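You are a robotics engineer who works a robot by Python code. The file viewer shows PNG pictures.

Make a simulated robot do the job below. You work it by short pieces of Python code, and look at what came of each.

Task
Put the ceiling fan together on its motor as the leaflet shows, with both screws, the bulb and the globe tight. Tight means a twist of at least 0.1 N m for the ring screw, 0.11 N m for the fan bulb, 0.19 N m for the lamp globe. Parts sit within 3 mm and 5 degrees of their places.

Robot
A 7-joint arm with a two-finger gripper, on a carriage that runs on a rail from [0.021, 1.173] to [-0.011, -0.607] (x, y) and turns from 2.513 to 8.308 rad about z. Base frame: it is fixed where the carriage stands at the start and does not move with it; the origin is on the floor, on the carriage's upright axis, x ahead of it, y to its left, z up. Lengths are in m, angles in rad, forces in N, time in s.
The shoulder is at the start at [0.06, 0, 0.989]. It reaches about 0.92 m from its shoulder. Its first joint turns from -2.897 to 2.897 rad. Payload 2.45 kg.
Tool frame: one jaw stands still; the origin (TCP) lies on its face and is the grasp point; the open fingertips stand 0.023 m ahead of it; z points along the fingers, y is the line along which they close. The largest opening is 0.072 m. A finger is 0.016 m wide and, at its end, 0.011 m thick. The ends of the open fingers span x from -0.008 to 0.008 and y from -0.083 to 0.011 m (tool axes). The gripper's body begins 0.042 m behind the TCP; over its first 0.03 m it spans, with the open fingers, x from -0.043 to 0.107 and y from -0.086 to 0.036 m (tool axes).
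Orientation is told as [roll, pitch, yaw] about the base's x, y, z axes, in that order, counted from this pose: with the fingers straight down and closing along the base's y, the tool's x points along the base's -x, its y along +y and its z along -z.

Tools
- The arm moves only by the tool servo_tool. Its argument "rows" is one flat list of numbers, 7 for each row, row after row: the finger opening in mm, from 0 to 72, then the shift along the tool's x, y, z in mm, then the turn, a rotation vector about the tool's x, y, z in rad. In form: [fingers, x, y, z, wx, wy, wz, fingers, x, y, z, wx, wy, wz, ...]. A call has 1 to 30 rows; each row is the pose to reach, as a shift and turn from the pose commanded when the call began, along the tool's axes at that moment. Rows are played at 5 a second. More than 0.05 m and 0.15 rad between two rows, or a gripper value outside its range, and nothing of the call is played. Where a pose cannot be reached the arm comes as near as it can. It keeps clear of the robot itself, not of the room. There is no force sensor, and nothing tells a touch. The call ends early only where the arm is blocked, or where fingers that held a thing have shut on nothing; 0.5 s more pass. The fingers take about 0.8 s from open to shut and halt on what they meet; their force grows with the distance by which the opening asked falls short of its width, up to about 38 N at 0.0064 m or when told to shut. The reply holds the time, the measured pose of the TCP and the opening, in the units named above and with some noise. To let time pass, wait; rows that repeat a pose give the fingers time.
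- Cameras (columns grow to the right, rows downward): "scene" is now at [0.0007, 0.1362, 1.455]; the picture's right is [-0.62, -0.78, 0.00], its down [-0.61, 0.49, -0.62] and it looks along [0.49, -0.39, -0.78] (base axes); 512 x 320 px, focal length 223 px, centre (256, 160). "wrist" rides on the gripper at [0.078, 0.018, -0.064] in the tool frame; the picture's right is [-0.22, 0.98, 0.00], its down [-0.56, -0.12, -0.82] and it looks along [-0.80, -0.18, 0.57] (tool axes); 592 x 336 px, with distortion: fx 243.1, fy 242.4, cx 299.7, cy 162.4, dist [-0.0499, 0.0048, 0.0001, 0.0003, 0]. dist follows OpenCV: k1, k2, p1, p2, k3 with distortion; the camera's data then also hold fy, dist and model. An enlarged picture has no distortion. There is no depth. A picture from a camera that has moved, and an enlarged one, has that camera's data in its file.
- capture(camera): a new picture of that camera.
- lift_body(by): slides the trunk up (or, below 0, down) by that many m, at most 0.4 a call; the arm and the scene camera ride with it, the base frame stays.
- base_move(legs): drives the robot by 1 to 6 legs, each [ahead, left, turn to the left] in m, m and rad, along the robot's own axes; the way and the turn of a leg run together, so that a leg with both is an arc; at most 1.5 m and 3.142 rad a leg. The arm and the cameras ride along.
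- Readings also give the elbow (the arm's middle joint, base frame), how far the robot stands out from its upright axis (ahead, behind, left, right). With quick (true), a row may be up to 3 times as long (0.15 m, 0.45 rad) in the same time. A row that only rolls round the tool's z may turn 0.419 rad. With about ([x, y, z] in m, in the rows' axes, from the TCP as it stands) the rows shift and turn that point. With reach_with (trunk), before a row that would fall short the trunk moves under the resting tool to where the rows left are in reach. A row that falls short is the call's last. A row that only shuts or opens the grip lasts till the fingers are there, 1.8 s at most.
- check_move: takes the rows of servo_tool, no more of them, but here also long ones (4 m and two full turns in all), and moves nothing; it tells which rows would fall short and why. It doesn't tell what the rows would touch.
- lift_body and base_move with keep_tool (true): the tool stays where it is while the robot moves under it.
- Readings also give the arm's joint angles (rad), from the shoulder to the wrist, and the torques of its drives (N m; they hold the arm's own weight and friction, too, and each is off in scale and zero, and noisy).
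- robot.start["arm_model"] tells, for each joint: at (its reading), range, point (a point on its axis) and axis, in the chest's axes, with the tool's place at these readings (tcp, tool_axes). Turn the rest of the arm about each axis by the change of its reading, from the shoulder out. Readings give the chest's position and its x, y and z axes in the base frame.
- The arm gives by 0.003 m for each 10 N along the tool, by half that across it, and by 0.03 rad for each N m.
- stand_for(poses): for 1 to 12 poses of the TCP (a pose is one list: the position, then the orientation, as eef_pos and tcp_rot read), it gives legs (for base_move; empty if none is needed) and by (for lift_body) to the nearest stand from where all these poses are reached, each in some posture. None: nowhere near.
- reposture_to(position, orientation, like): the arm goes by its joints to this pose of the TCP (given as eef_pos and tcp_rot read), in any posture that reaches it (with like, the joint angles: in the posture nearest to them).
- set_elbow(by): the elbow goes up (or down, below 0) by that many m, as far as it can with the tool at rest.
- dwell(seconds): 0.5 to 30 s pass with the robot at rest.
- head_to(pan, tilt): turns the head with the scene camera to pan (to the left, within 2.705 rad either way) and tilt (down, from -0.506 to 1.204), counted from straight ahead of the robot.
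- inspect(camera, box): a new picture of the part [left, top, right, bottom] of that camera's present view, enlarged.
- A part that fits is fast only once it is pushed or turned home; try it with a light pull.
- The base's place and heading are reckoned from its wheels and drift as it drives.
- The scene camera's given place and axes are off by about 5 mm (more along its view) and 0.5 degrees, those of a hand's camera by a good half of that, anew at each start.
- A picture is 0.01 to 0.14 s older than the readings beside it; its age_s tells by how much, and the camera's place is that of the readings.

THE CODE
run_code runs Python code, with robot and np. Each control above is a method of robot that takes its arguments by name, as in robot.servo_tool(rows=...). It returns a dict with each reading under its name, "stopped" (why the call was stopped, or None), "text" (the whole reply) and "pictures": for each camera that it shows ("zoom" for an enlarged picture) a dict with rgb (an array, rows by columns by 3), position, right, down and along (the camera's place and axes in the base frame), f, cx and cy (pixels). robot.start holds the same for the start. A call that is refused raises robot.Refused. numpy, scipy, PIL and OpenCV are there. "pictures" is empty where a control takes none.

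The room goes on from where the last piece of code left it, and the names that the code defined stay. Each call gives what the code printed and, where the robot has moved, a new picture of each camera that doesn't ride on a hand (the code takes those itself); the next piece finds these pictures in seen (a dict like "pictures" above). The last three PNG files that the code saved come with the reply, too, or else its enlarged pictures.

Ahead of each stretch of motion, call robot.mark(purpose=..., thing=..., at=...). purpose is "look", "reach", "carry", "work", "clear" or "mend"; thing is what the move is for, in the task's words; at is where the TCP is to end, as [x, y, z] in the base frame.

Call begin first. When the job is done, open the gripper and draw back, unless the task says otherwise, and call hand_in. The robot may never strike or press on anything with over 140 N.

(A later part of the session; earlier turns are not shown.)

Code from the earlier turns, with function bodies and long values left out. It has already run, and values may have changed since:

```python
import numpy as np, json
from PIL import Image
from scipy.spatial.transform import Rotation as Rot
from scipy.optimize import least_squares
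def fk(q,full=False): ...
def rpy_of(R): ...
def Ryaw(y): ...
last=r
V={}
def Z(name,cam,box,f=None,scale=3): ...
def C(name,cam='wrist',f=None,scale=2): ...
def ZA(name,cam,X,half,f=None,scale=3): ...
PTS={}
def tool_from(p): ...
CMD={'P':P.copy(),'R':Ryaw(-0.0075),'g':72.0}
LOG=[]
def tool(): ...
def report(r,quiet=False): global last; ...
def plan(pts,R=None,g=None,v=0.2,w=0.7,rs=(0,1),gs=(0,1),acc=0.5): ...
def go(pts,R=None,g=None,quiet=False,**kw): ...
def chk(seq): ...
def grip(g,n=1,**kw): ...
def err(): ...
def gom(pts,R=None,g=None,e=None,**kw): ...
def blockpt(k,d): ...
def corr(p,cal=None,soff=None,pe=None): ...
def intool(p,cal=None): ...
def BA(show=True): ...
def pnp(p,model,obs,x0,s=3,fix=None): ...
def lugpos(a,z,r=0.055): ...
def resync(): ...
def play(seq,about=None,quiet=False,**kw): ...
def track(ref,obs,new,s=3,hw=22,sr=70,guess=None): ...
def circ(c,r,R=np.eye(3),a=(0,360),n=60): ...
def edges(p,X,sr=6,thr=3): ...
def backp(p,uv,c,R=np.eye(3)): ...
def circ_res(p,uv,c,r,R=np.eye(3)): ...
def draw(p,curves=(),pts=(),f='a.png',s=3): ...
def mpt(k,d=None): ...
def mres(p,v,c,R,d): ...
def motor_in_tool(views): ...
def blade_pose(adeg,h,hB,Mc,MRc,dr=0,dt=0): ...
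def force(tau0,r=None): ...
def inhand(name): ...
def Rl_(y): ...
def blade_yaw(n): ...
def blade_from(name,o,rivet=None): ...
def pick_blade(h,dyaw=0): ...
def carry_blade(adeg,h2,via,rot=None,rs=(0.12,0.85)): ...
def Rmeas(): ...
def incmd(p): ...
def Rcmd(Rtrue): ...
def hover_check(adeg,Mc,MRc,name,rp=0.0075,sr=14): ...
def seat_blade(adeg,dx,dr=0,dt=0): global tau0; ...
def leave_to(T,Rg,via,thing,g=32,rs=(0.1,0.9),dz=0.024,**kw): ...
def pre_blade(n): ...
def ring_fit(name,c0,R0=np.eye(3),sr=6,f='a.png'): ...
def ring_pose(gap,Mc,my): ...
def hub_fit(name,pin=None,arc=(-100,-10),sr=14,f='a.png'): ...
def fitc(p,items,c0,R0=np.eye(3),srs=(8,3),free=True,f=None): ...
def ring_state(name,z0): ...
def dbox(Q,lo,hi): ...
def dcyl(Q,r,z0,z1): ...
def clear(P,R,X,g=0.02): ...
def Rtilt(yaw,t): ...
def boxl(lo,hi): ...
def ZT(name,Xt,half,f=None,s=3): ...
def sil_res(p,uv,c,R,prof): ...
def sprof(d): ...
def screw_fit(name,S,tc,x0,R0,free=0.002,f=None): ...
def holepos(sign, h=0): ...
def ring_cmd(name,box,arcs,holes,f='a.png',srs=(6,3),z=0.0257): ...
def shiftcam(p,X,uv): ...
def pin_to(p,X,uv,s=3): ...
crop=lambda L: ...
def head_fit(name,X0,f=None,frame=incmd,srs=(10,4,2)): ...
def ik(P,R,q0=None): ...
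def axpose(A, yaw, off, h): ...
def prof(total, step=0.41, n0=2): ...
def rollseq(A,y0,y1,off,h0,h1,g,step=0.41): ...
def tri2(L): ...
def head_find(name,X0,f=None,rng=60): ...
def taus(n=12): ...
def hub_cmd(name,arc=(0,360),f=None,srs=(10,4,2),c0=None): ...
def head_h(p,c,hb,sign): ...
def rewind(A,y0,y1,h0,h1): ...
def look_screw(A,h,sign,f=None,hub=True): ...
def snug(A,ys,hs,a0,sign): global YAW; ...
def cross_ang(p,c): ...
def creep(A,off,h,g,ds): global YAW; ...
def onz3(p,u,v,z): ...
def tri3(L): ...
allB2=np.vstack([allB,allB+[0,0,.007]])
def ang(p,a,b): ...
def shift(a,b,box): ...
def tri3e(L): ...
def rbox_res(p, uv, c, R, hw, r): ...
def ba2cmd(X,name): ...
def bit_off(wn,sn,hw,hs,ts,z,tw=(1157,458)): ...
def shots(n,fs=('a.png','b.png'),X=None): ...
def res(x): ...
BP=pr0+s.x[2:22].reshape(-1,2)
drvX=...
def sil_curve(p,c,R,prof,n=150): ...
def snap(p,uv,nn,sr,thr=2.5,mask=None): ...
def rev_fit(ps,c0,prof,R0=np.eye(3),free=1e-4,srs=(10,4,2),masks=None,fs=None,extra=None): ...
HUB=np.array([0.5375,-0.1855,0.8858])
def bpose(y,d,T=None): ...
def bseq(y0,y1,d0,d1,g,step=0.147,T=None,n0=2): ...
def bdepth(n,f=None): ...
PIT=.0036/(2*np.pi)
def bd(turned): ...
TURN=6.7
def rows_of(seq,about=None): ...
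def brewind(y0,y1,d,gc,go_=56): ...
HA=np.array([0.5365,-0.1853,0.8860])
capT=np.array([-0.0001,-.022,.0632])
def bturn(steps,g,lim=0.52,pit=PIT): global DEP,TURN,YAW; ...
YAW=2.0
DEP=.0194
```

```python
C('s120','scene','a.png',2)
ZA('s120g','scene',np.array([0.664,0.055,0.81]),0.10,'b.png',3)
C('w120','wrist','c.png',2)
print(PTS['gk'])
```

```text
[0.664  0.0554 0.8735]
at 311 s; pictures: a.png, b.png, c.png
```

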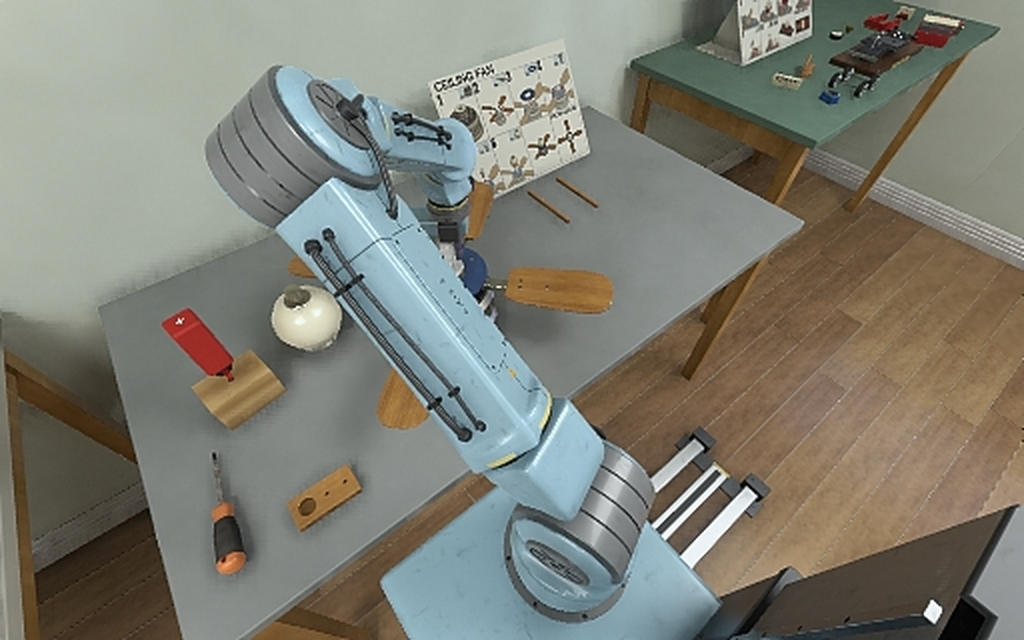

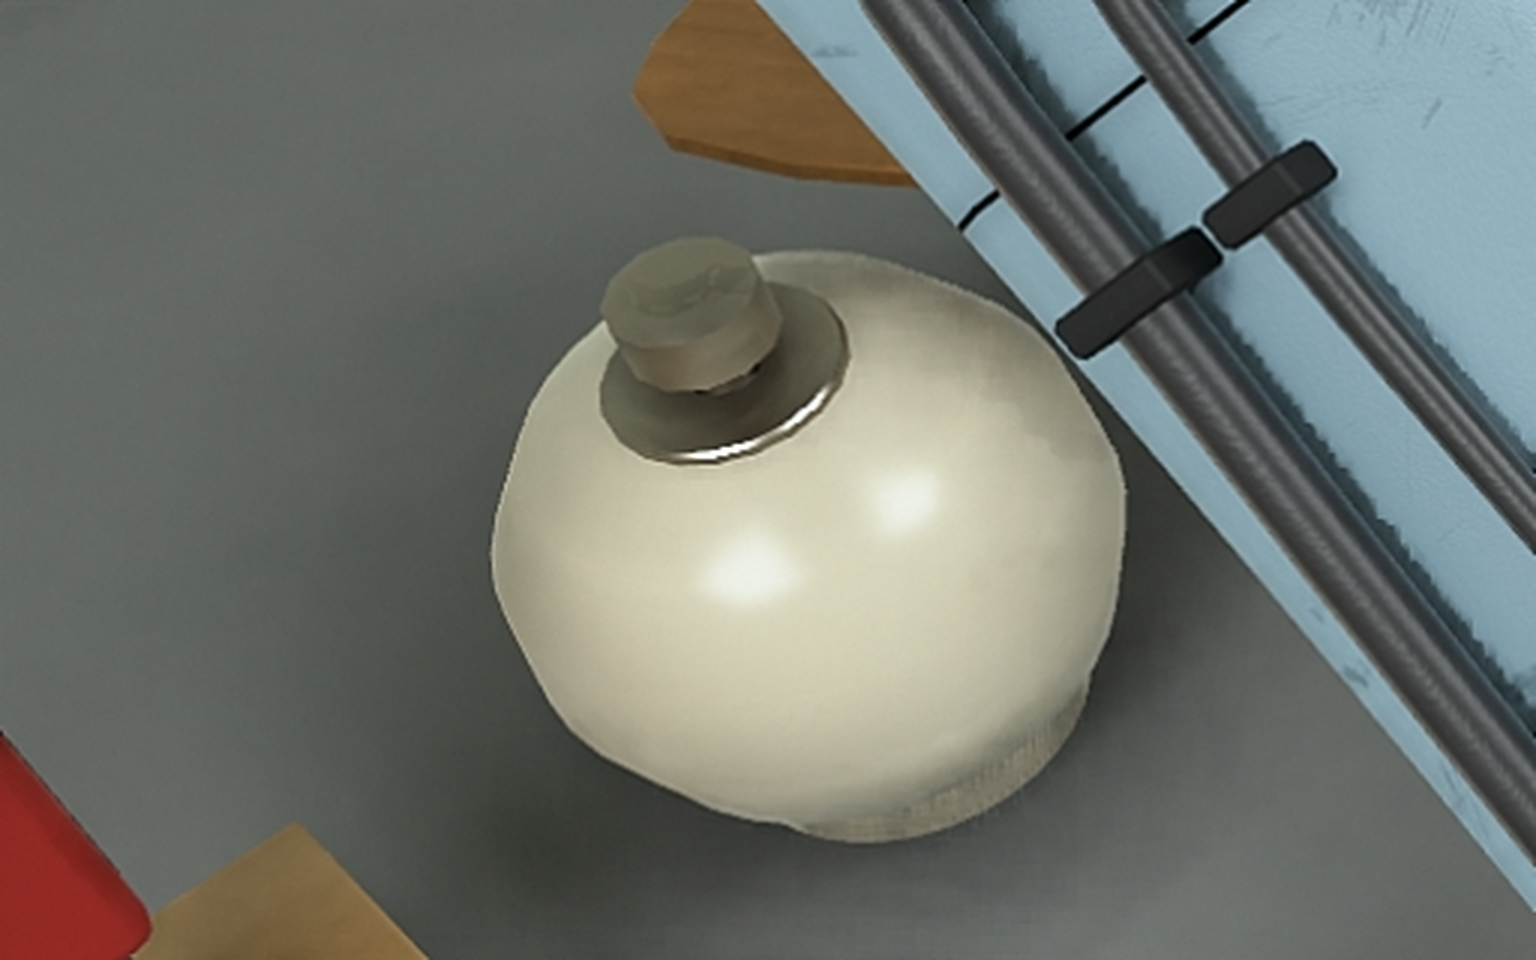

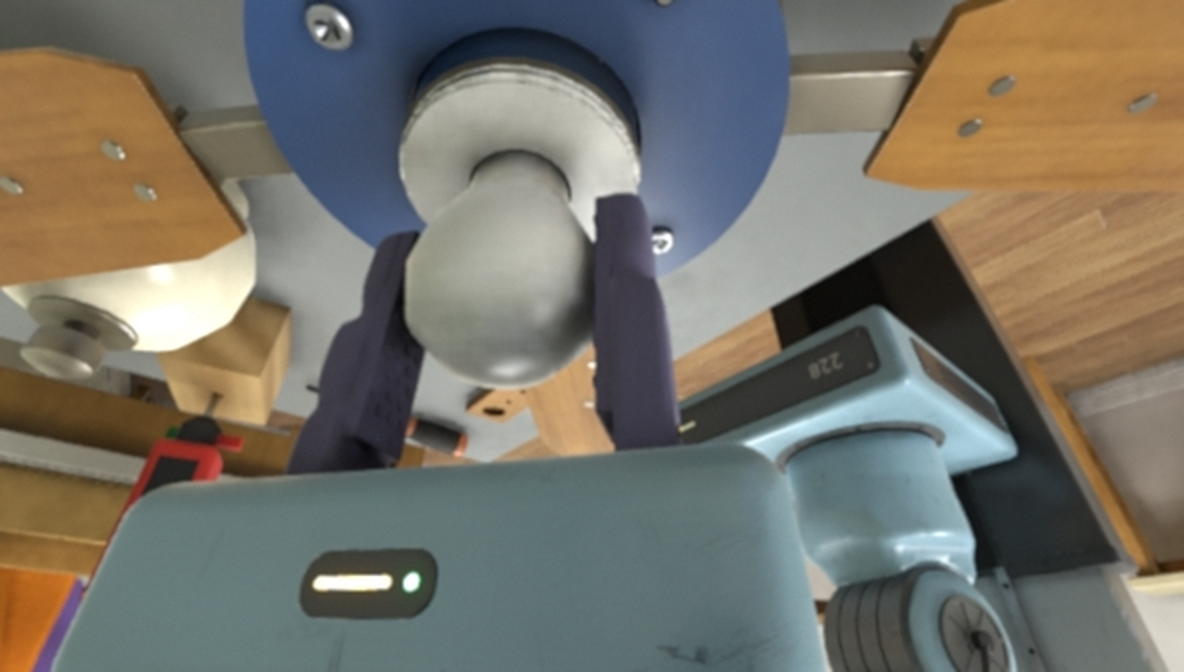

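```python
for l in LOG[-14:]:
    r=l[0];print(r['time'],r['tcp_rot'],np.round(rpy_of(l[4]),3),r['joint torques'][6],r['grip_width'],r['joint angles'][6])
Z('w120g','wrist',[0,125,110,200],'a.png',2)
for k in ['w10c','w90g','w92b','w91a','s90','zd','w74b','w93','w102']:
    p=V[k];print(k,p['cam'],p['rgb'].shape,p['pose'],np.round(p['position'],3),round(p['f']))
ims=[Image.fromarray(V[k]['rgb']).resize((512,300)) for k in ['w10c','w90g','w92b','w91a','s90','zd','w74b','w93','w102']]
M=Image.new('RGB',(1536,900))
for i,im in enumerate(ims): M.paste(im,((i%3)*512,(i//3)*300))
M.save('b.png')
```

```text
284.2 [-0.003, 0.003, -0.301] [ 0.   0.  -0.3] 0.26 0.0441 -0.096
286.7 [-0.003, 0.007, -1.751] [ 0.    0.   -1.75] 0.27 0.0441 1.047
288.9 [-0.001, -0.003, -2.918] [ 0.    0.   -2.92] 0.38 0.0441 1.96
291.1 [0.0, -0.001, 2.197] [0.    0.    2.193] 0.32 0.0441 2.784
296.7 [0.001, -0.001, 2.004] [0. 0. 2.] 0.35 0.056 -2.171
298.0 [0.003, 0.001, 2.003] [0. 0. 2.] 0.3 0.0439 -2.164
299.6 [-0.003, 0.003, 1.268] [0.   0.   1.27] 0.25 0.0444 -1.499
301.2 [-0.001, 0.0, 0.537] [0.   0.   0.54] 0.26 0.0444 -0.86
302.7 [0.001, 0.003, -0.19] [ 0.    0.   -0.19] 0.26 0.0442 -0.255
304.4 [0.0, 0.002, -0.922] [ 0.    0.   -0.92] 0.3 0.0446 0.328
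306.0 [-0.002, 0.003, -1.652] [ 0.    0.   -1.65] 0.23 0.0446 0.885
307.5 [0.0, 0.0, -2.375] [ 0.    0.   -2.38] 0.35 0.0446 1.426
309.0 [-0.002, 0.001, -3.109] [ 0.    0.   -3.11] 0.3 0.0446 1.991
310.7 [0.002, 0.003, 2.454] [0.    0.    2.443] 0.6 0.044 2.532
w10c wrist (335, 592, 3) 10 [ 0.491 -0.236  0.993] 429
w90g wrist (335, 592, 3) 91 [0.497 0.244 1.075] 794
w92b wrist (335, 592, 3) 94 [0.531 0.234 1.1  ] 392
w91a wrist (335, 592, 3) 92 [0.53  0.24  1.015] 392
s90 scene (320, 512, 3) 91 [0.001 0.084 1.455] 810
zd scene (320, 512, 3) 0 [0.001 0.136 1.455] 1019
w74b wrist (335, 592, 3) 76 [0.296 0.176 0.806] 346
w93 wrist (336, 592, 3) 95 [ 0.52  -0.163  1.157] 243
w102 wrist (336, 592, 3) 110 [0.529 0.233 1.016] 243
at 311 s; pictures: a.png, b.png
```

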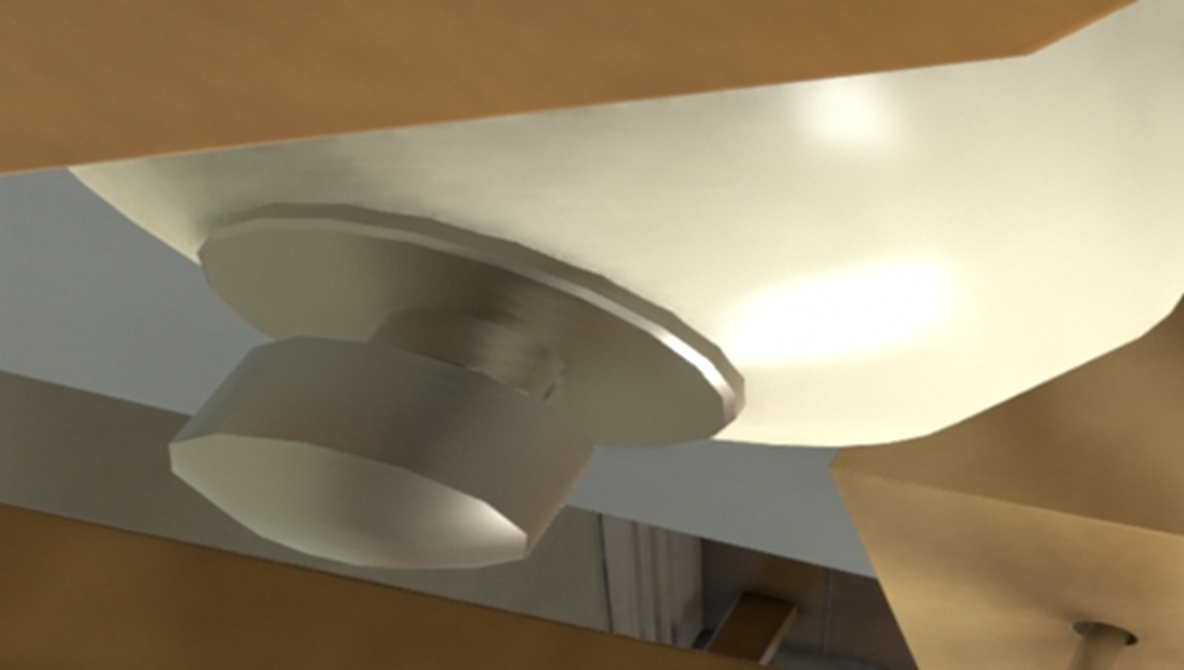

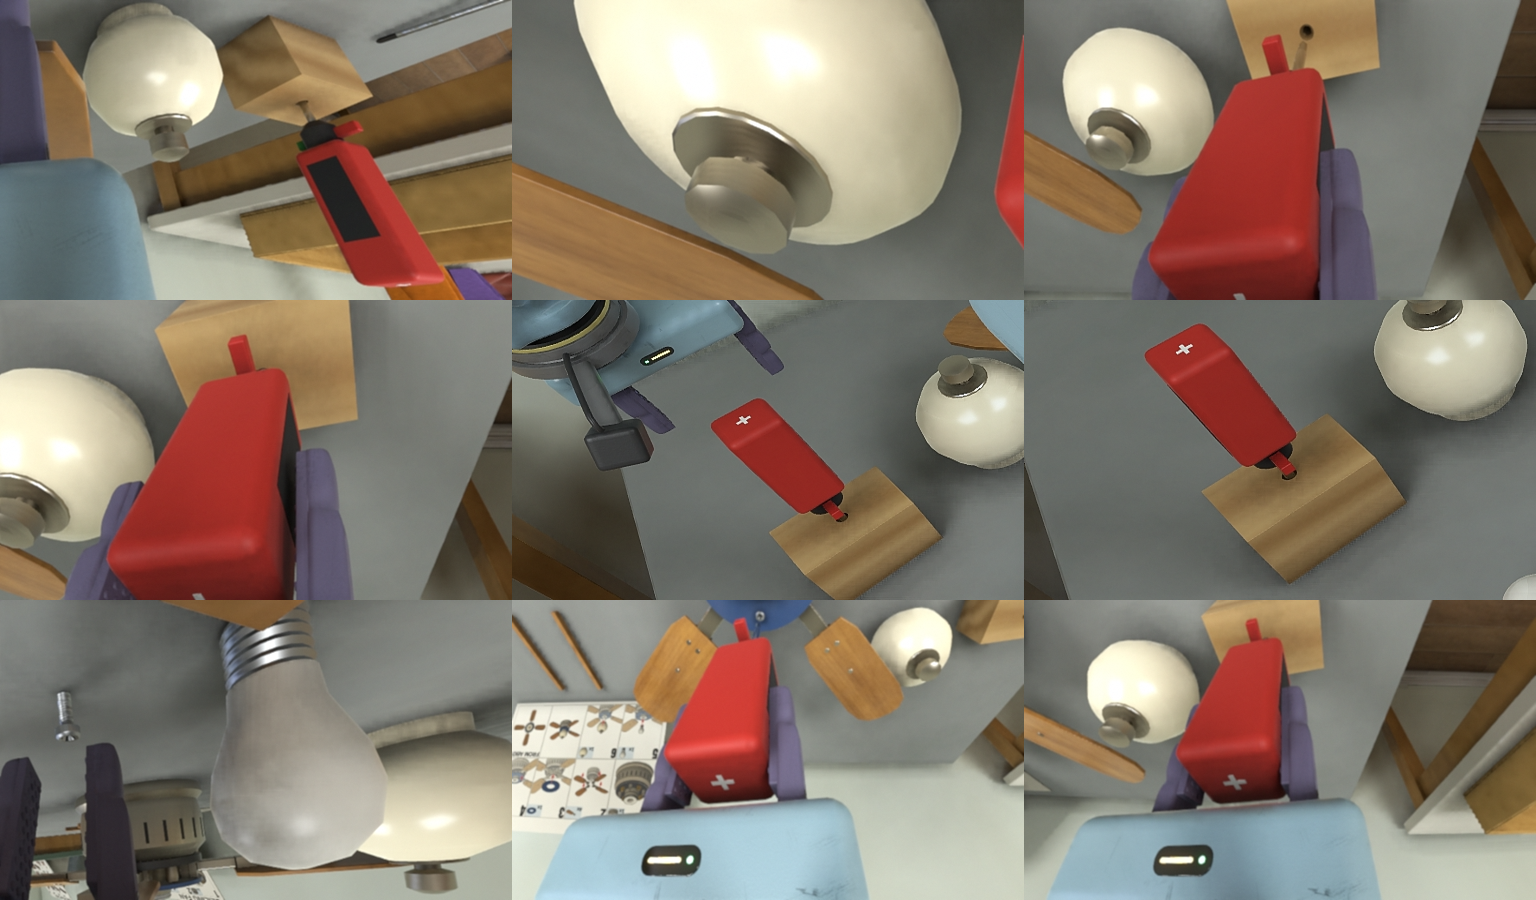

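```python
G0=np.array([0.664,0.0554,0.740])
GP=np.array([[.038,0],[.038,.012],[.040,.013],[.055,.032],[.060,.055],[.055,.080],[.040,.098],[.023,.108],[.023,.110],[.008,.111],[.008,.120],[.014,.121],[.014,.133],[.002,.135]])
def ov(name,c,pr,f,s=2,cc=corr):
    p=cc(V[name]);draw(p,[circ(c+[0,0,z],r) for r,z in pr],[],f,s)
ov('s120g',G0,GP,'a.png',3);ov('w10c',G0,GP,'b.png',3);ov('w120g',G0,GP,'c.png',3)
```

```text
at 311 s; pictures: a.png, b.png, c.png
```

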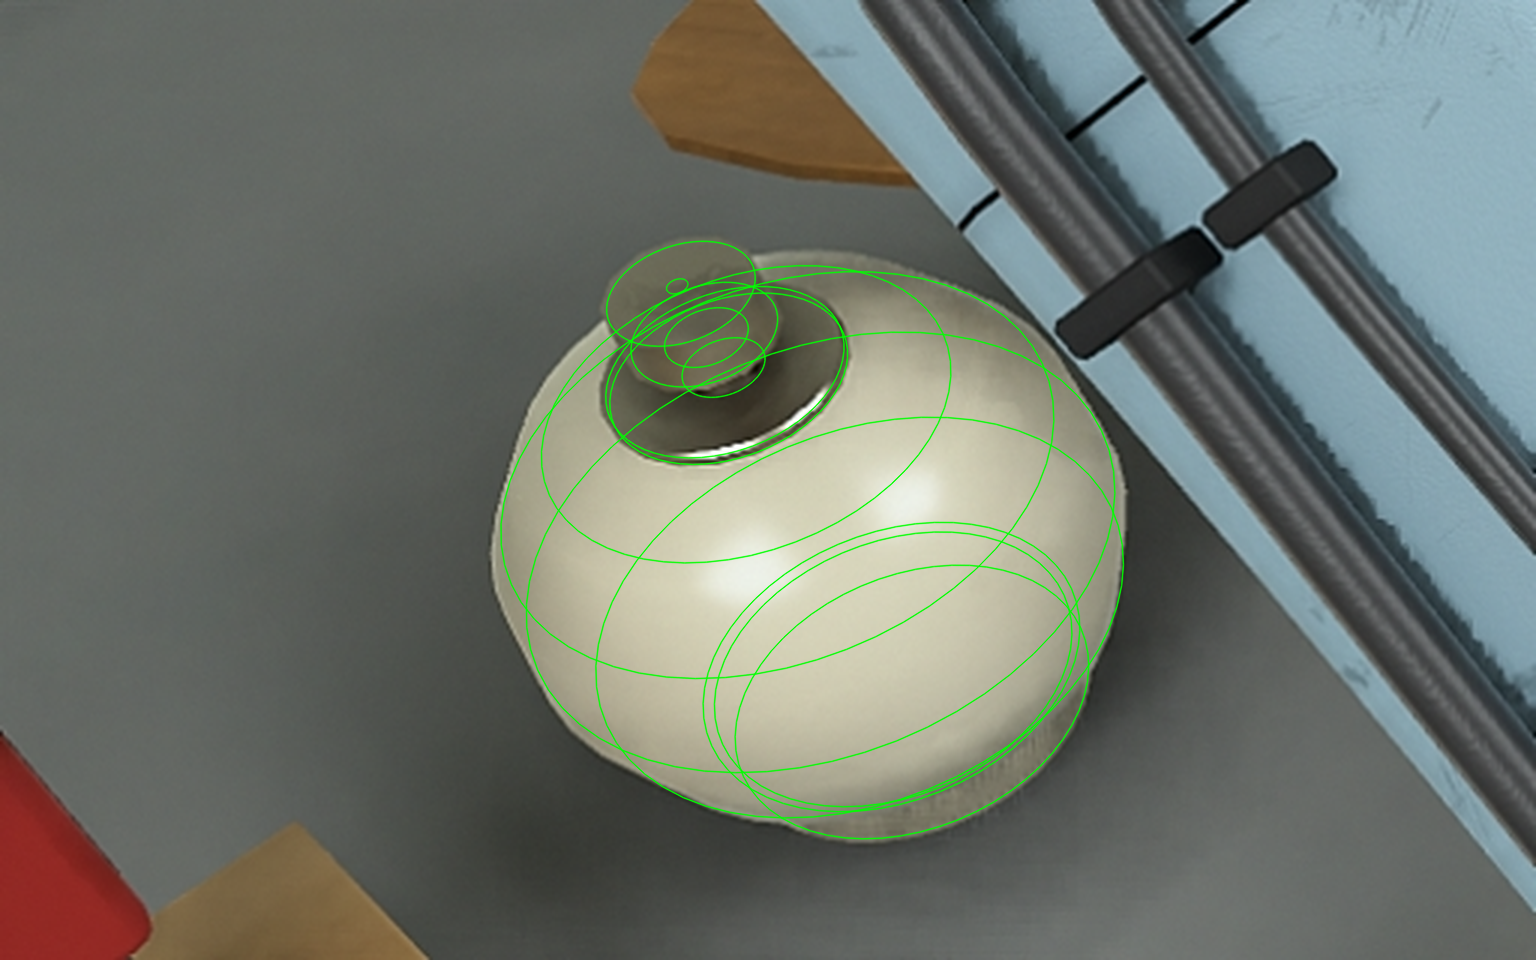

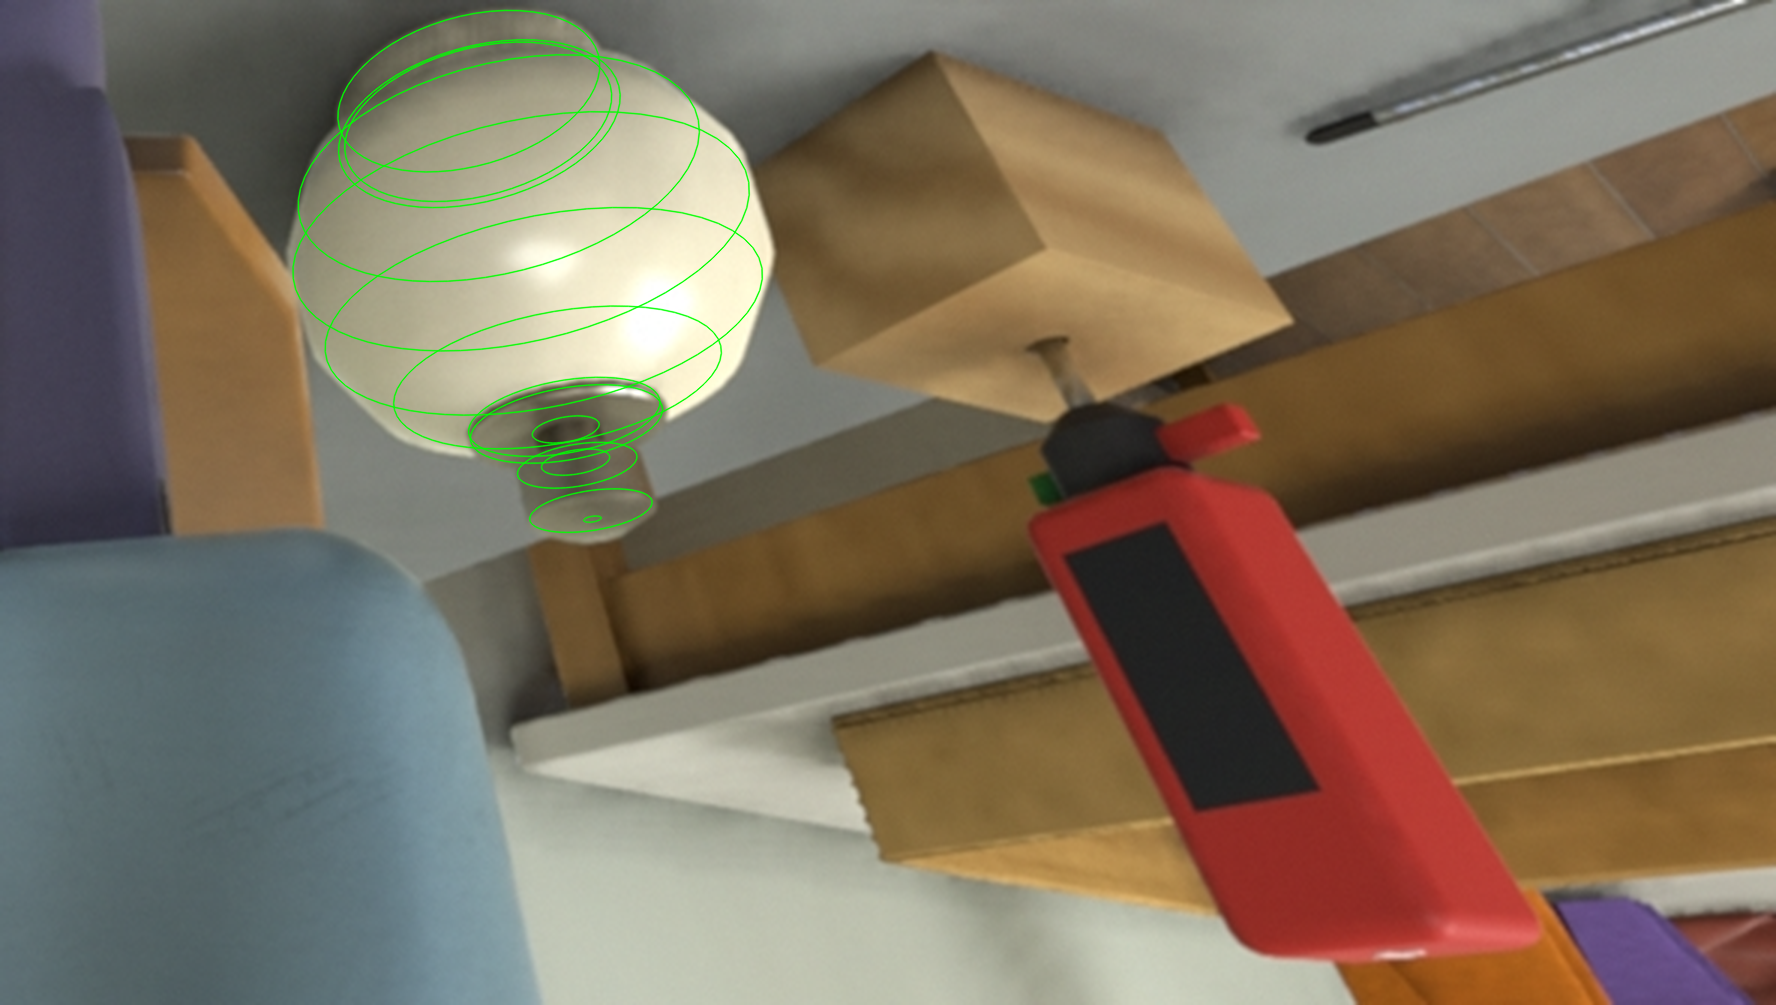

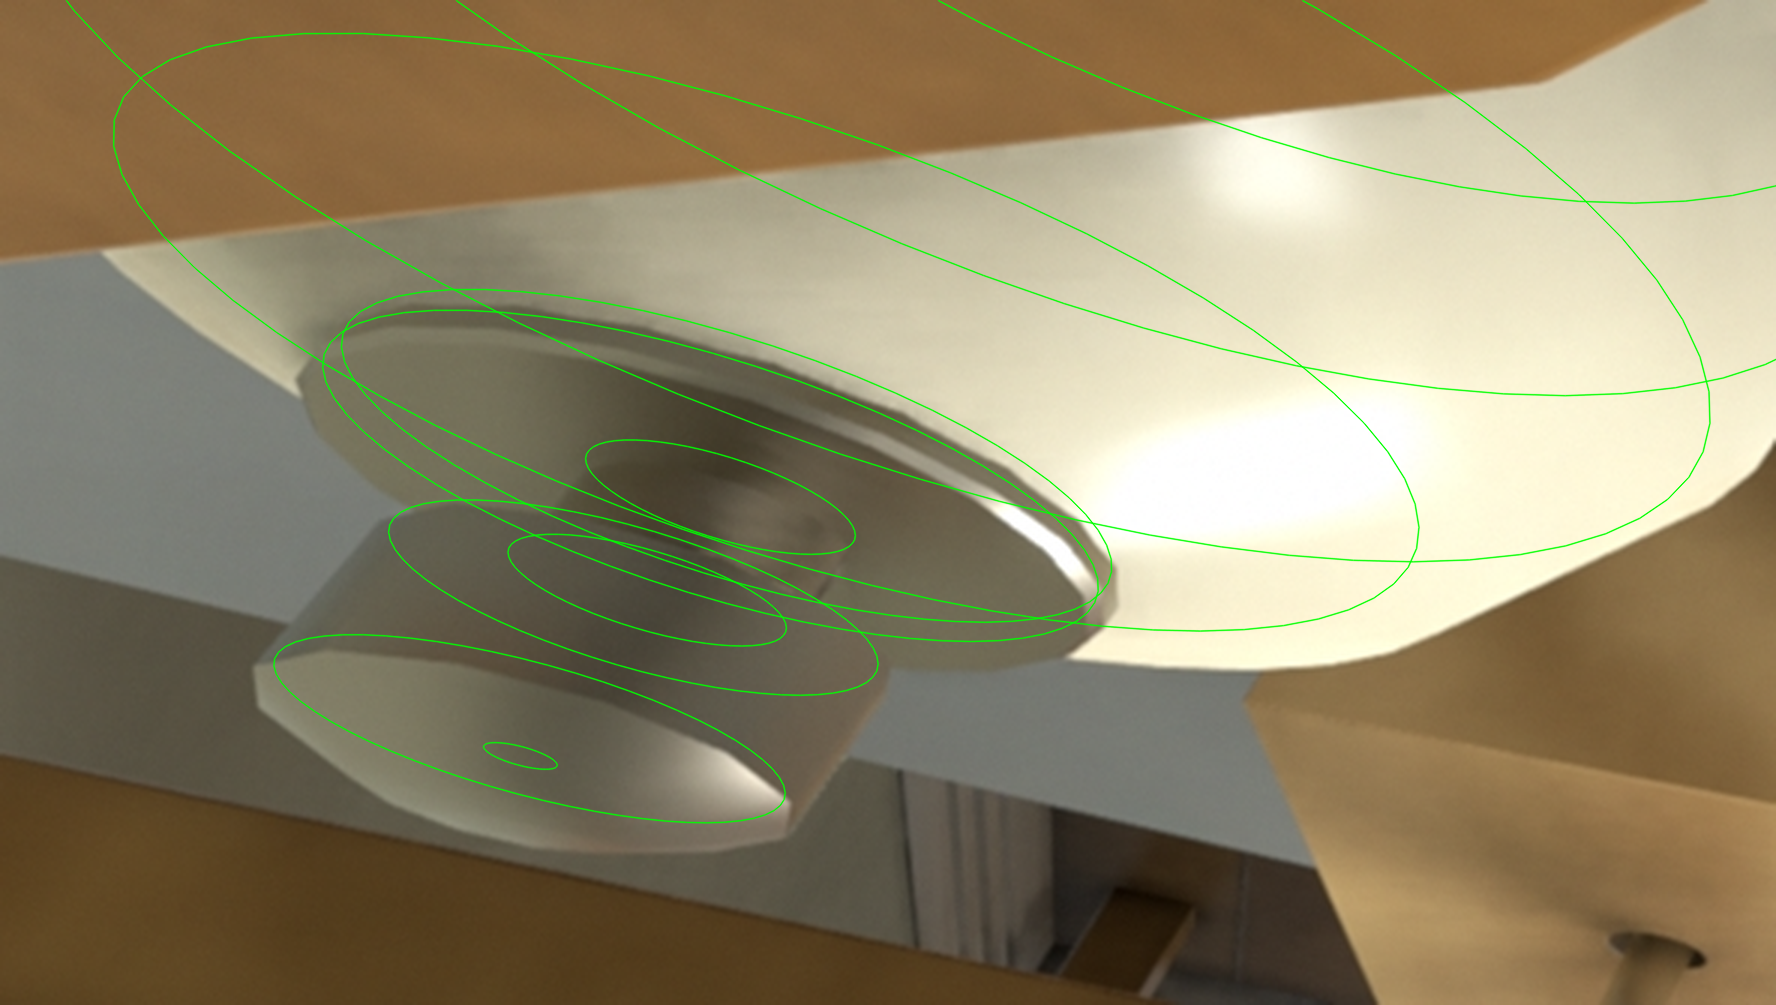

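```python
GB=np.array([[.0385,0],[.0385,.013],[.040,.014],[.056,.030],[.061,.055],[.058,.080],[.043,.100],[.024,.108]])
GK=np.array([[.024,.1105],[.008,.112],[.008,.1215],[.0148,.122],[.0148,.134],[.007,.1385],[.001,.139]])
names=['s120g','w10c','w90g','w92b','w120g']
ps=[corr(V[n]) for n in names]
x=np.concatenate([np.zeros(2),GB[3:7].ravel(),[GB[0,0]],np.zeros(3*len(ps))])
def un(x):
    B=GB.copy();B[3:7]=x[2:10].reshape(4,2);B[0,0]=B[1,0]=x[10];return G0+[x[0],x[1],0],np.vstack([B,GK]),x[11:].reshape(-1,3)
for sr in (8,4,2.5):
    c,pr,o=un(x);Es=[snap(p,*sil_curve(p,c+oo,np.eye(3),pr,250),sr) for p,oo in zip(ps,o)]
    def res(x):
        c,pr,o=un(x);return np.concatenate([sil_res(p,E,c+oo,np.eye(3),pr)/3e-4 for p,E,oo in zip(ps,Es,o)]+[o.ravel()/5e-4])
    s=least_squares(res,x,x_scale=1e-3,loss='cauchy');x=s.x
c,pr,o=un(x);print(c,pr,o*1e3,np.median(np.abs(s.fun)),[len(e) for e in Es]);GC,GP=c,pr
draw(ps[0],[circ(c+o[0]+[0,0,z],r) for r,z in pr],[Es[0]],'a.png')
draw(ps[2],[circ(c+o[2]+[0,0,z],r) for r,z in pr],[Es[2]],'b.png')
ZA('s120k','scene',c+[0,0,.125],0.03,'c.png',3)
```

```text
[0.664  0.0558 0.74  ] [[0.0385 0.    ]
 [0.0385 0.013 ]
 [0.04   0.014 ]
 [0.052  0.0259]
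 [0.061  0.05  ]
 [0.059  0.0752]
 [0.0452 0.0979]
 [0.024  0.108 ]
 [0.024  0.1105]
 [0.008  0.112 ]
 [0.008  0.1215]
 [0.0148 0.122 ]
 [0.0148 0.134 ]
 [0.007  0.1385]
 [0.001  0.139 ]] [[ 0.3491 -0.2597 -0.8579]
 [-0.2915 -0.6362  0.2575]
 [ 2.4115  0.2793 -0.8818]
 [ 2.2377  1.3076  0.4406]
 [-0.3062  0.071   0.7746]] 0.2730071876717417 [250, 241, 150, 250, 100]
at 311 s; pictures: a.png, b.png, c.png
```

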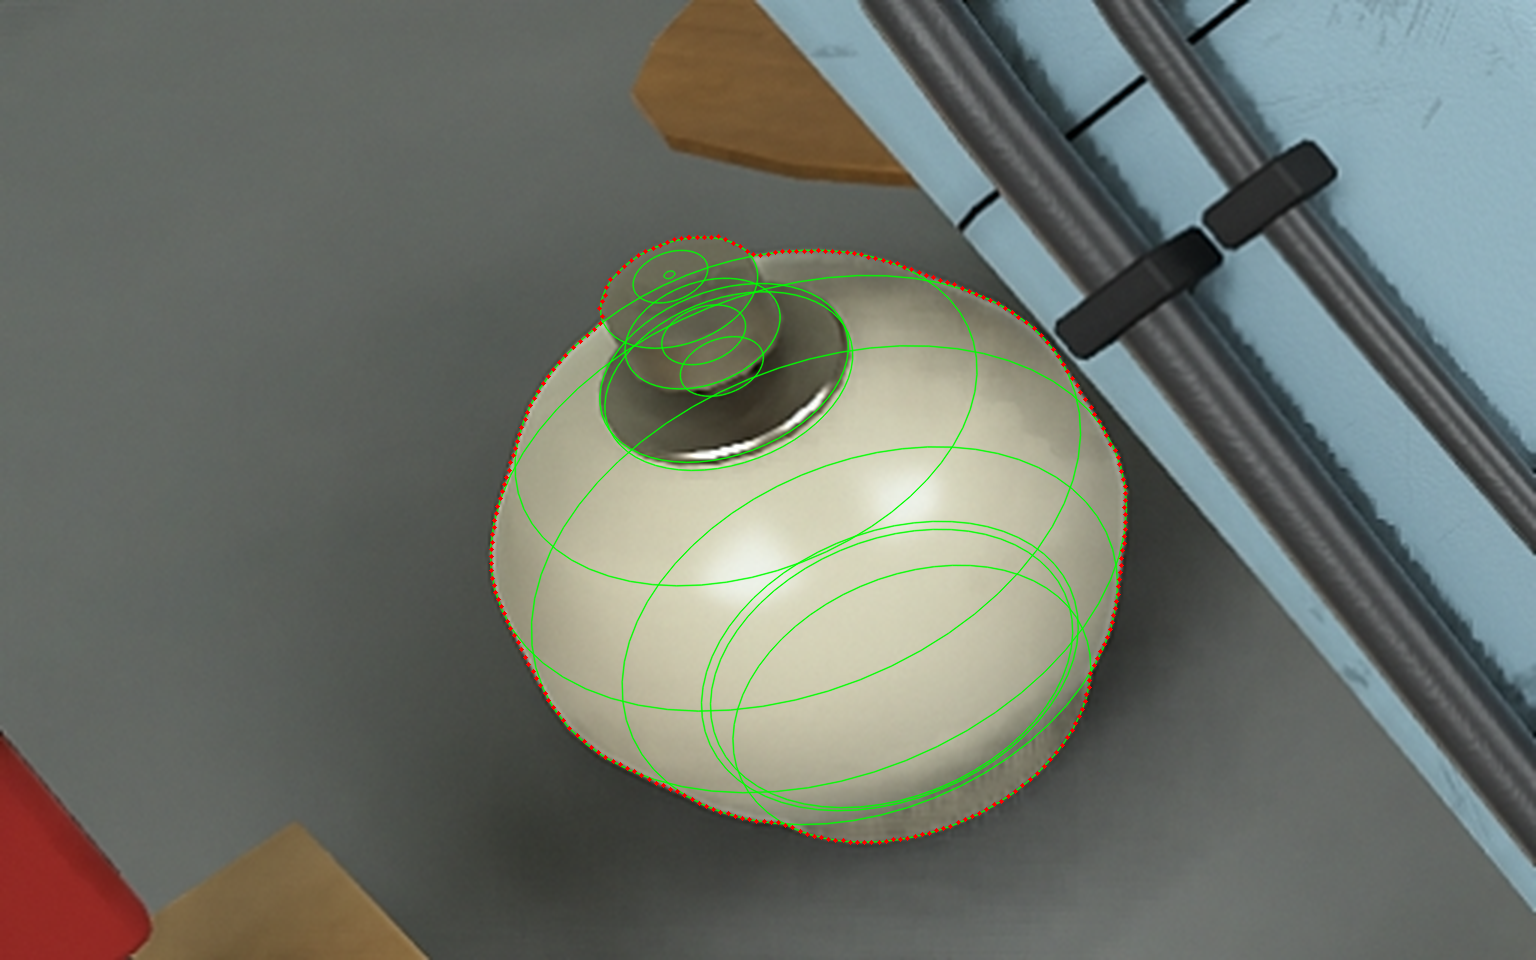

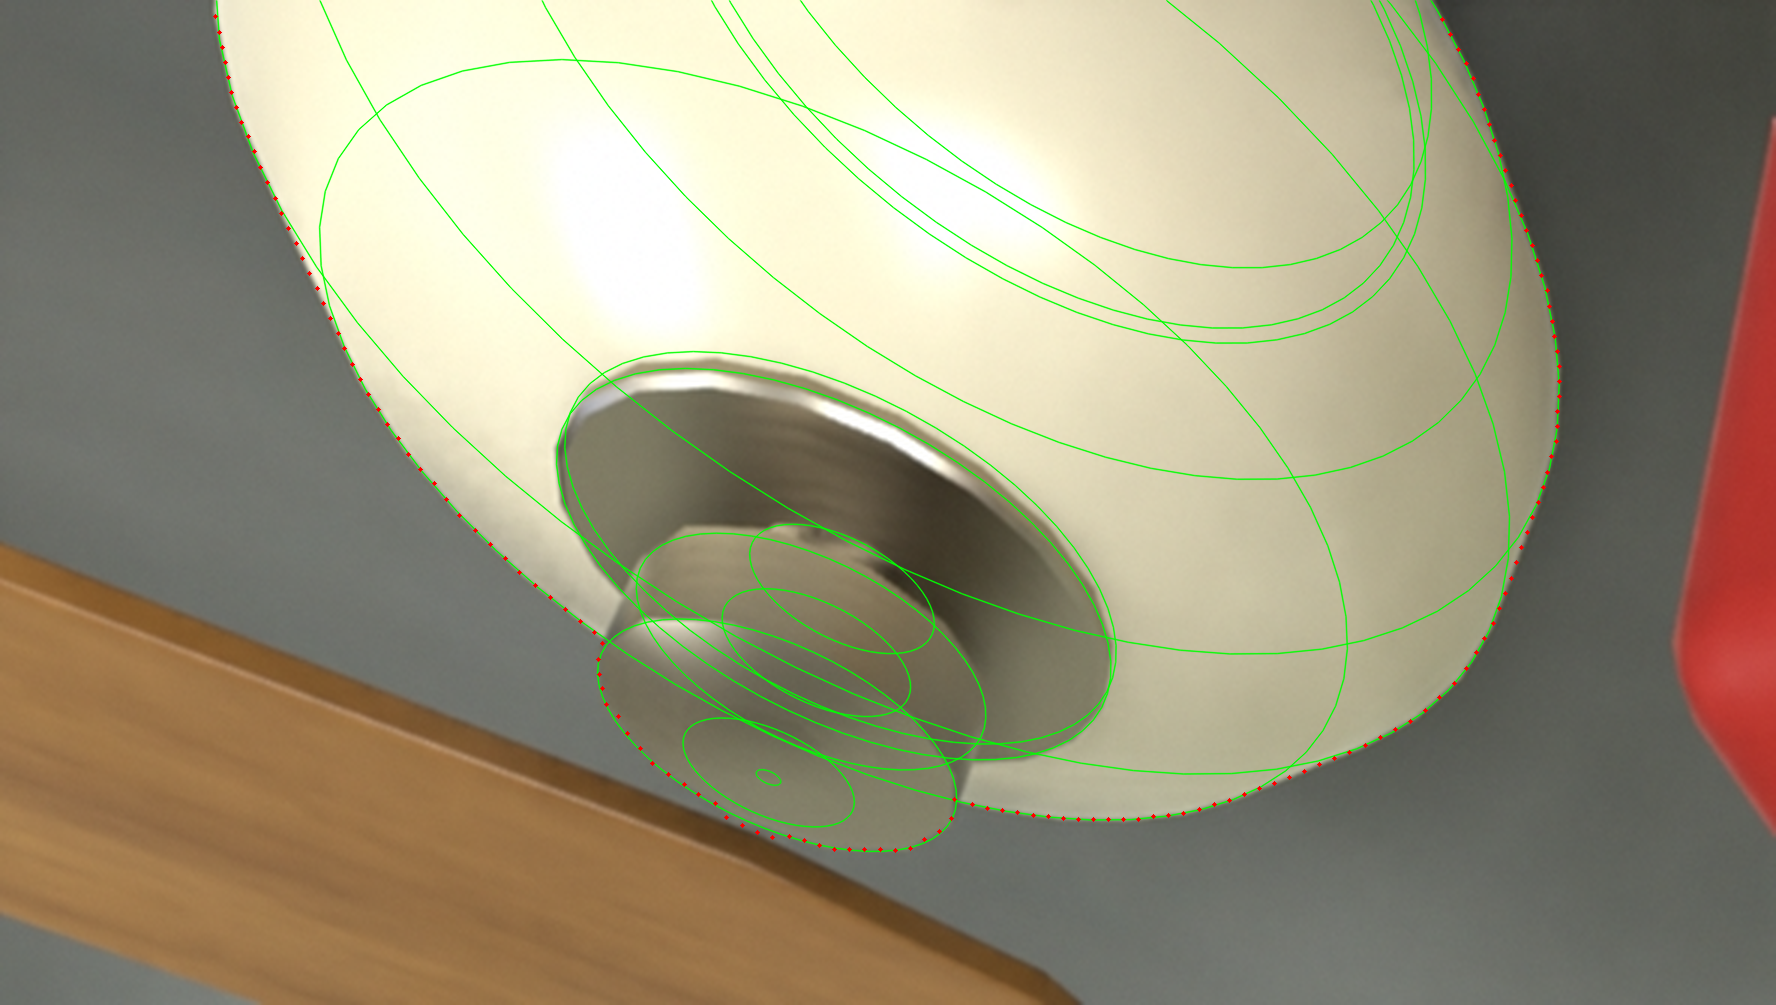

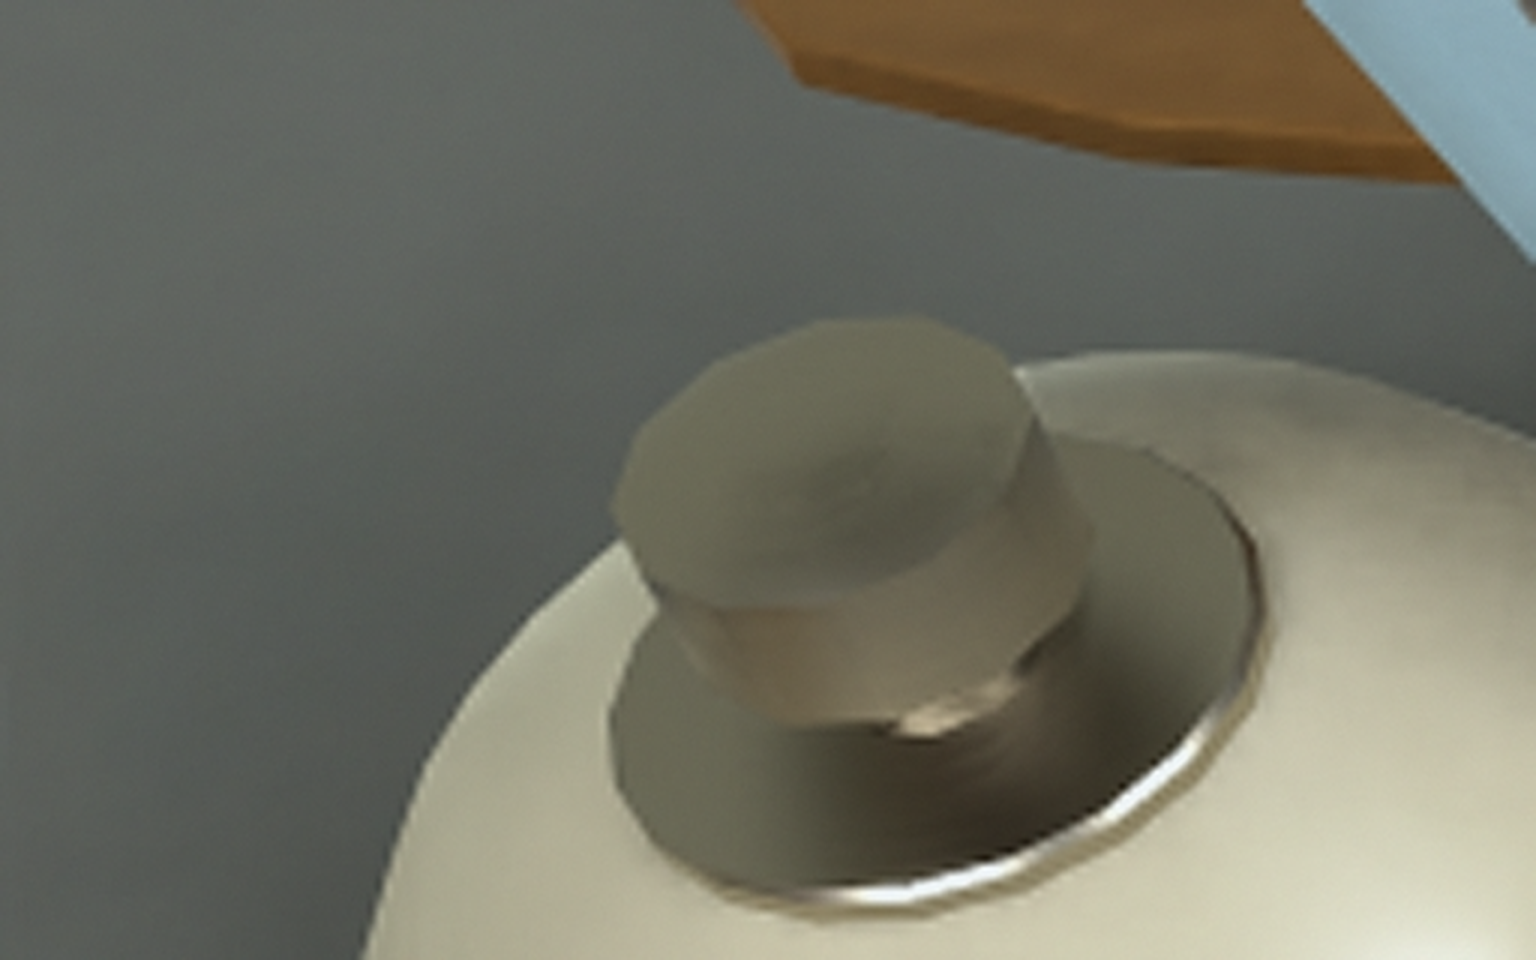

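```python
p=corr(V['s120k']);cc=GC+o[0]
for uv in [(612,508),(636,430),(715,362),(820,320),(922,317),(997,346),(1035,410)]:
    X=onz3(p,*uv,cc[2]+.134)-cc;print(np.degrees(np.arctan2(X[1],X[0])).round(1),np.hypot(X[0],X[1]).round(4))
r=robot.capture(camera='wrist');print([k for k in r])
P_,R_,pts_,axs_=fk(np.array(last['joint angles']),True);print('j7 axis in tool',R_.T@(pts_[6]-P_),R_.T@axs_[6])
if 'joint torques' in r:
    rs=[robot.capture(camera='wrist') for i in range(8)]
    print(np.mean([r['joint torques'] for r in rs],0),np.std([r['joint torques'] for r in rs],0),np.mean([r['tcp_rot'] for r in rs],0),np.mean([r['eef_pos'] for r in rs],0)-CMD['P'],rs[-1]['time'])
```

```text
69.2 0.0148
38.7 0.0152
8.7 0.0151
-21.3 0.0152
-50.5 0.015
-78.1 0.0151
-109.0 0.0153
['stopped', 'text', 'taken', 'pictures']
j7 axis in tool [-0.     -0.     -0.1116] [-0.  0.  1.]
at 311 s; pictures: none, as the robot has not moved
```

```python
for l in LOG[-13:]:
    r=l[0];print(r['time'],r['tcp_rot'][2],r['joint torques'],np.round((l[4].T@(np.array(r['eef_pos'])-l[3]))*1e3,1))
YG=np.radians(144.5);RG=Ryaw(YG)
KN=GC+[0.001,0.0005,0.001]+np.array([0,0,.134])
To=capT.copy();To[1]=-.028
P1,R1=bpose(YAW,DEP,To)
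hov=KN-RG@np.array([0,-.019,0.046])
sv=dict(CMD);CMD.update(P=P1,g=56)
sq=plan([P1+[0,0,.045],P1+[0,0,.095],np.r_[hov[:2],1.02],hov],R=np.array([0,0,YG-YAW]),g=44,v=0.16,w=1.6,rs=(0.13,0.88),gs=(0.5,1))
CMD.update(sv)
seq=[(CMD['P'],CMD['R'],56),(P1,R1,56)]+sq
print(len(seq),hov)
bulbX=np.vstack([circ(HA+[0,0,z-0.0227],r) for r,z in BP[3:]])
for P,R,g in seq: print(P,round(rpy_of(R)[2],2),g,[round(clear(P,R,X,g/1e3),3) for X in (allB2,drvX)])
chk(seq)
print(ik(hov,RG,q0=LOG[-9][0]['joint angles']))
```

```text
286.7 -1.751 [2.8, -19.77, -2.08, -8.7, -0.45, -0.04, 0.27] [0.1 0.4 1.1]
288.9 -2.918 [1.93, -19.84, -3.15, -8.12, 0.21, 0.13, 0.38] [2.  1.1 0.5]
291.1 2.197 [2.42, -19.15, -5.65, -7.6, 0.32, -0.28, 0.32] [2.1 1.4 0.8]
296.7 2.004 [1.42, -18.82, 3.5, -8.54, 0.18, -0.15, 0.35] [1.2 0.5 1.4]
298.0 2.003 [0.11, -18.61, 4.98, -8.91, 0.38, -0.54, 0.3] [2.7 0.1 0. ]
299.6 1.268 [-0.6, -18.46, 3.64, -8.02, 0.42, -0.01, 0.25] [ 2.1 -0.9  2.1]
301.2 0.537 [1.21, -19.17, 2.29, -7.74, 0.07, 0.0, 0.26] [-0.5 -0.5 -0.3]
302.7 -0.19 [1.78, -18.81, -0.03, -9.64, -0.16, -0.68, 0.26] [-0.9 -2.   1. ]
304.4 -0.922 [1.57, -20.02, -1.22, -10.02, -0.03, -0.38, 0.3] [-2.4  0.5  1.6]
306.0 -1.652 [2.4, -20.22, -2.9, -9.51, -0.39, -0.39, 0.23] [-0.5  1.4  0.4]
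307.5 -2.375 [1.45, -18.67, -2.9, -7.81, 0.18, -0.08, 0.35] [0.1 1.4 1. ]
309.0 -3.109 [1.93, -18.49, -3.91, -6.18, -0.04, 0.1, 0.3] [ 0.1  1.7 -0.3]
310.7 2.454 [1.4, -18.21, -5.34, -6.63, 0.3, 0.4, 0.6] [1.4 0.5 0.7]
28 [0.654  0.0409 0.921 ]
[ 0.5224 -0.2022  0.9265] 2.44 56 [np.float64(0.012), np.float64(0.312)]
[ 0.5186 -0.2068  0.9265] 2.44 56 [np.float64(0.012), np.float64(0.317)]
[ 0.5186 -0.2068  0.9327] 2.44 56 [np.float64(0.018), np.float64(0.317)]
[ 0.5186 -0.2068  0.9513] 2.44 56 [np.float64(0.037), np.float64(0.318)]
[ 0.5186 -0.2068  0.9807] 2.45 56 [np.float64(0.066), np.float64(0.322)]
[ 0.5186 -0.2068  0.9961] 2.77 56 [np.float64(0.081), np.float64(0.32)]
[ 0.523  -0.1988  1.0075] 3.08 56 [np.float64(0.093), np.float64(0.316)]
[ 0.5299 -0.1861  1.0126] -2.89 56 [np.float64(0.098), np.float64(0.305)]
[ 0.5372 -0.1728  1.0156] -2.57 56 [np.float64(0.101), np.float64(0.302)]
[ 0.5445 -0.1594  1.0175] -2.26 56 [np.float64(0.103), np.float64(0.281)]
[ 0.5519 -0.1459  1.0189] -1.94 56 [np.float64(0.104), np.float64(0.253)]
[ 0.5593 -0.1324  1.0198] -1.63 56 [np.float64(0.106), np.float64(0.237)]
[ 0.5667 -0.1188  1.0203] -1.31 56 [np.float64(0.107), np.float64(0.219)]
[ 0.5741 -0.1053  1.0206] -1.0 56 [np.float64(0.106), np.float64(0.212)]
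[ 0.5815 -0.0918  1.0207] -0.68 44 [np.float64(0.107), np.float64(0.218)]
[ 0.5889 -0.0782  1.0207] -0.36 44 [np.float64(0.109), np.float64(0.232)]
[ 0.5962 -0.0647  1.02  ] -0.05 44 [np.float64(0.115), np.float64(0.235)]
[ 0.6036 -0.0512  1.0187] 0.27 44 [np.float64(0.127), np.float64(0.222)]
[ 0.6109 -0.0379  1.0164] 0.58 44 [np.float64(0.125), np.float64(0.207)]
[ 0.6181 -0.0247  1.013 ] 0.9 44 [np.float64(0.122), np.float64(0.196)]
[ 0.6252 -0.0118  1.0083] 1.21 44 [np.float64(0.118), np.float64(0.181)]
[0.6319 0.0005 1.002 ] 1.53 44 [np.float64(0.112), np.float64(0.169)]
[0.6382 0.012  0.9937] 1.84 44 [np.float64(0.104), np.float64(0.158)]
[0.6436 0.022  0.9834] 2.16 44 [np.float64(0.094), np.float64(0.14)]
[0.648 0.03  0.971] 2.47 44 [np.float64(0.084), np.float64(0.113)]
[0.6528 0.0386 0.9457] 2.52 44 [np.float64(0.06), np.float64(0.097)]
[0.6539 0.0407 0.9272] 2.52 44 [np.float64(0.044), np.float64(0.094)]
[0.654  0.0409 0.921 ] 2.52 44 [np.float64(0.039), np.float64(0.094)]
28 every row is in reach
(array([ 0.1878,  0.8564,  0.6295,  1.3981, -0.8849,  1.2467, -2.3428]), np.float64(5.74687933873001e-16))
at 311 s; pictures: scene
```

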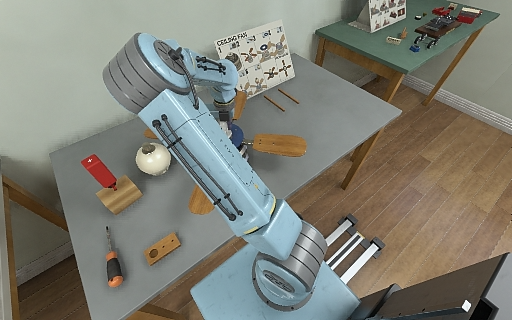

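```python
robot.mark(purpose='clear',thing='fan bulb',at=[float(v) for v in P1])
play(seq[:2])
robot.mark(purpose='reach',thing='lamp globe',at=[float(v) for v in KN-RG@np.array([0,-.0145,0.004])])
play(seq[2:],quick=True)
C('w121','wrist','a.png');ZT('w121k',[0,-.019,.06],.035)
p=incmd(V['w121k']);draw(p,[circ(KN+[0,0,z-.134],r) for r,z in GP],[],'b.png')
ZA('s121','scene',KN-[0,0,.03],.12,'c.png',2)
```

```text
t 311.8 stopped None P [ 0.5187 -0.208   0.9261] rpy [0.0022 0.0027 2.4413] g 0.0558 
  err mm [ 0.1632 -1.1947 -0.3503] rot [-0.0034 -0.0006 -0.0019] 
  q [-0.349, 0.754, -0.991, 1.871, 0.469, 1.122, 2.527] tau [1.3, -18.47, -5.21, -7.51, 0.24, -0.09, 0.29]
t 317.5 stopped None P [0.6542 0.0405 0.9199] rpy [ 0.0021 -0.0007  2.5231] g 0.0441 
  err mm [ 0.234  -0.3085 -1.129 ] rot [-0.0013  0.0018  0.0011] 
  q [0.124, 0.831, 0.503, 1.388, -0.761, 1.215, -2.405] tau [0.84, -24.76, 4.12, -8.84, 0.23, -0.18, 0.34]
at 317 s; pictures: scene, a.png, b.png, c.png
```

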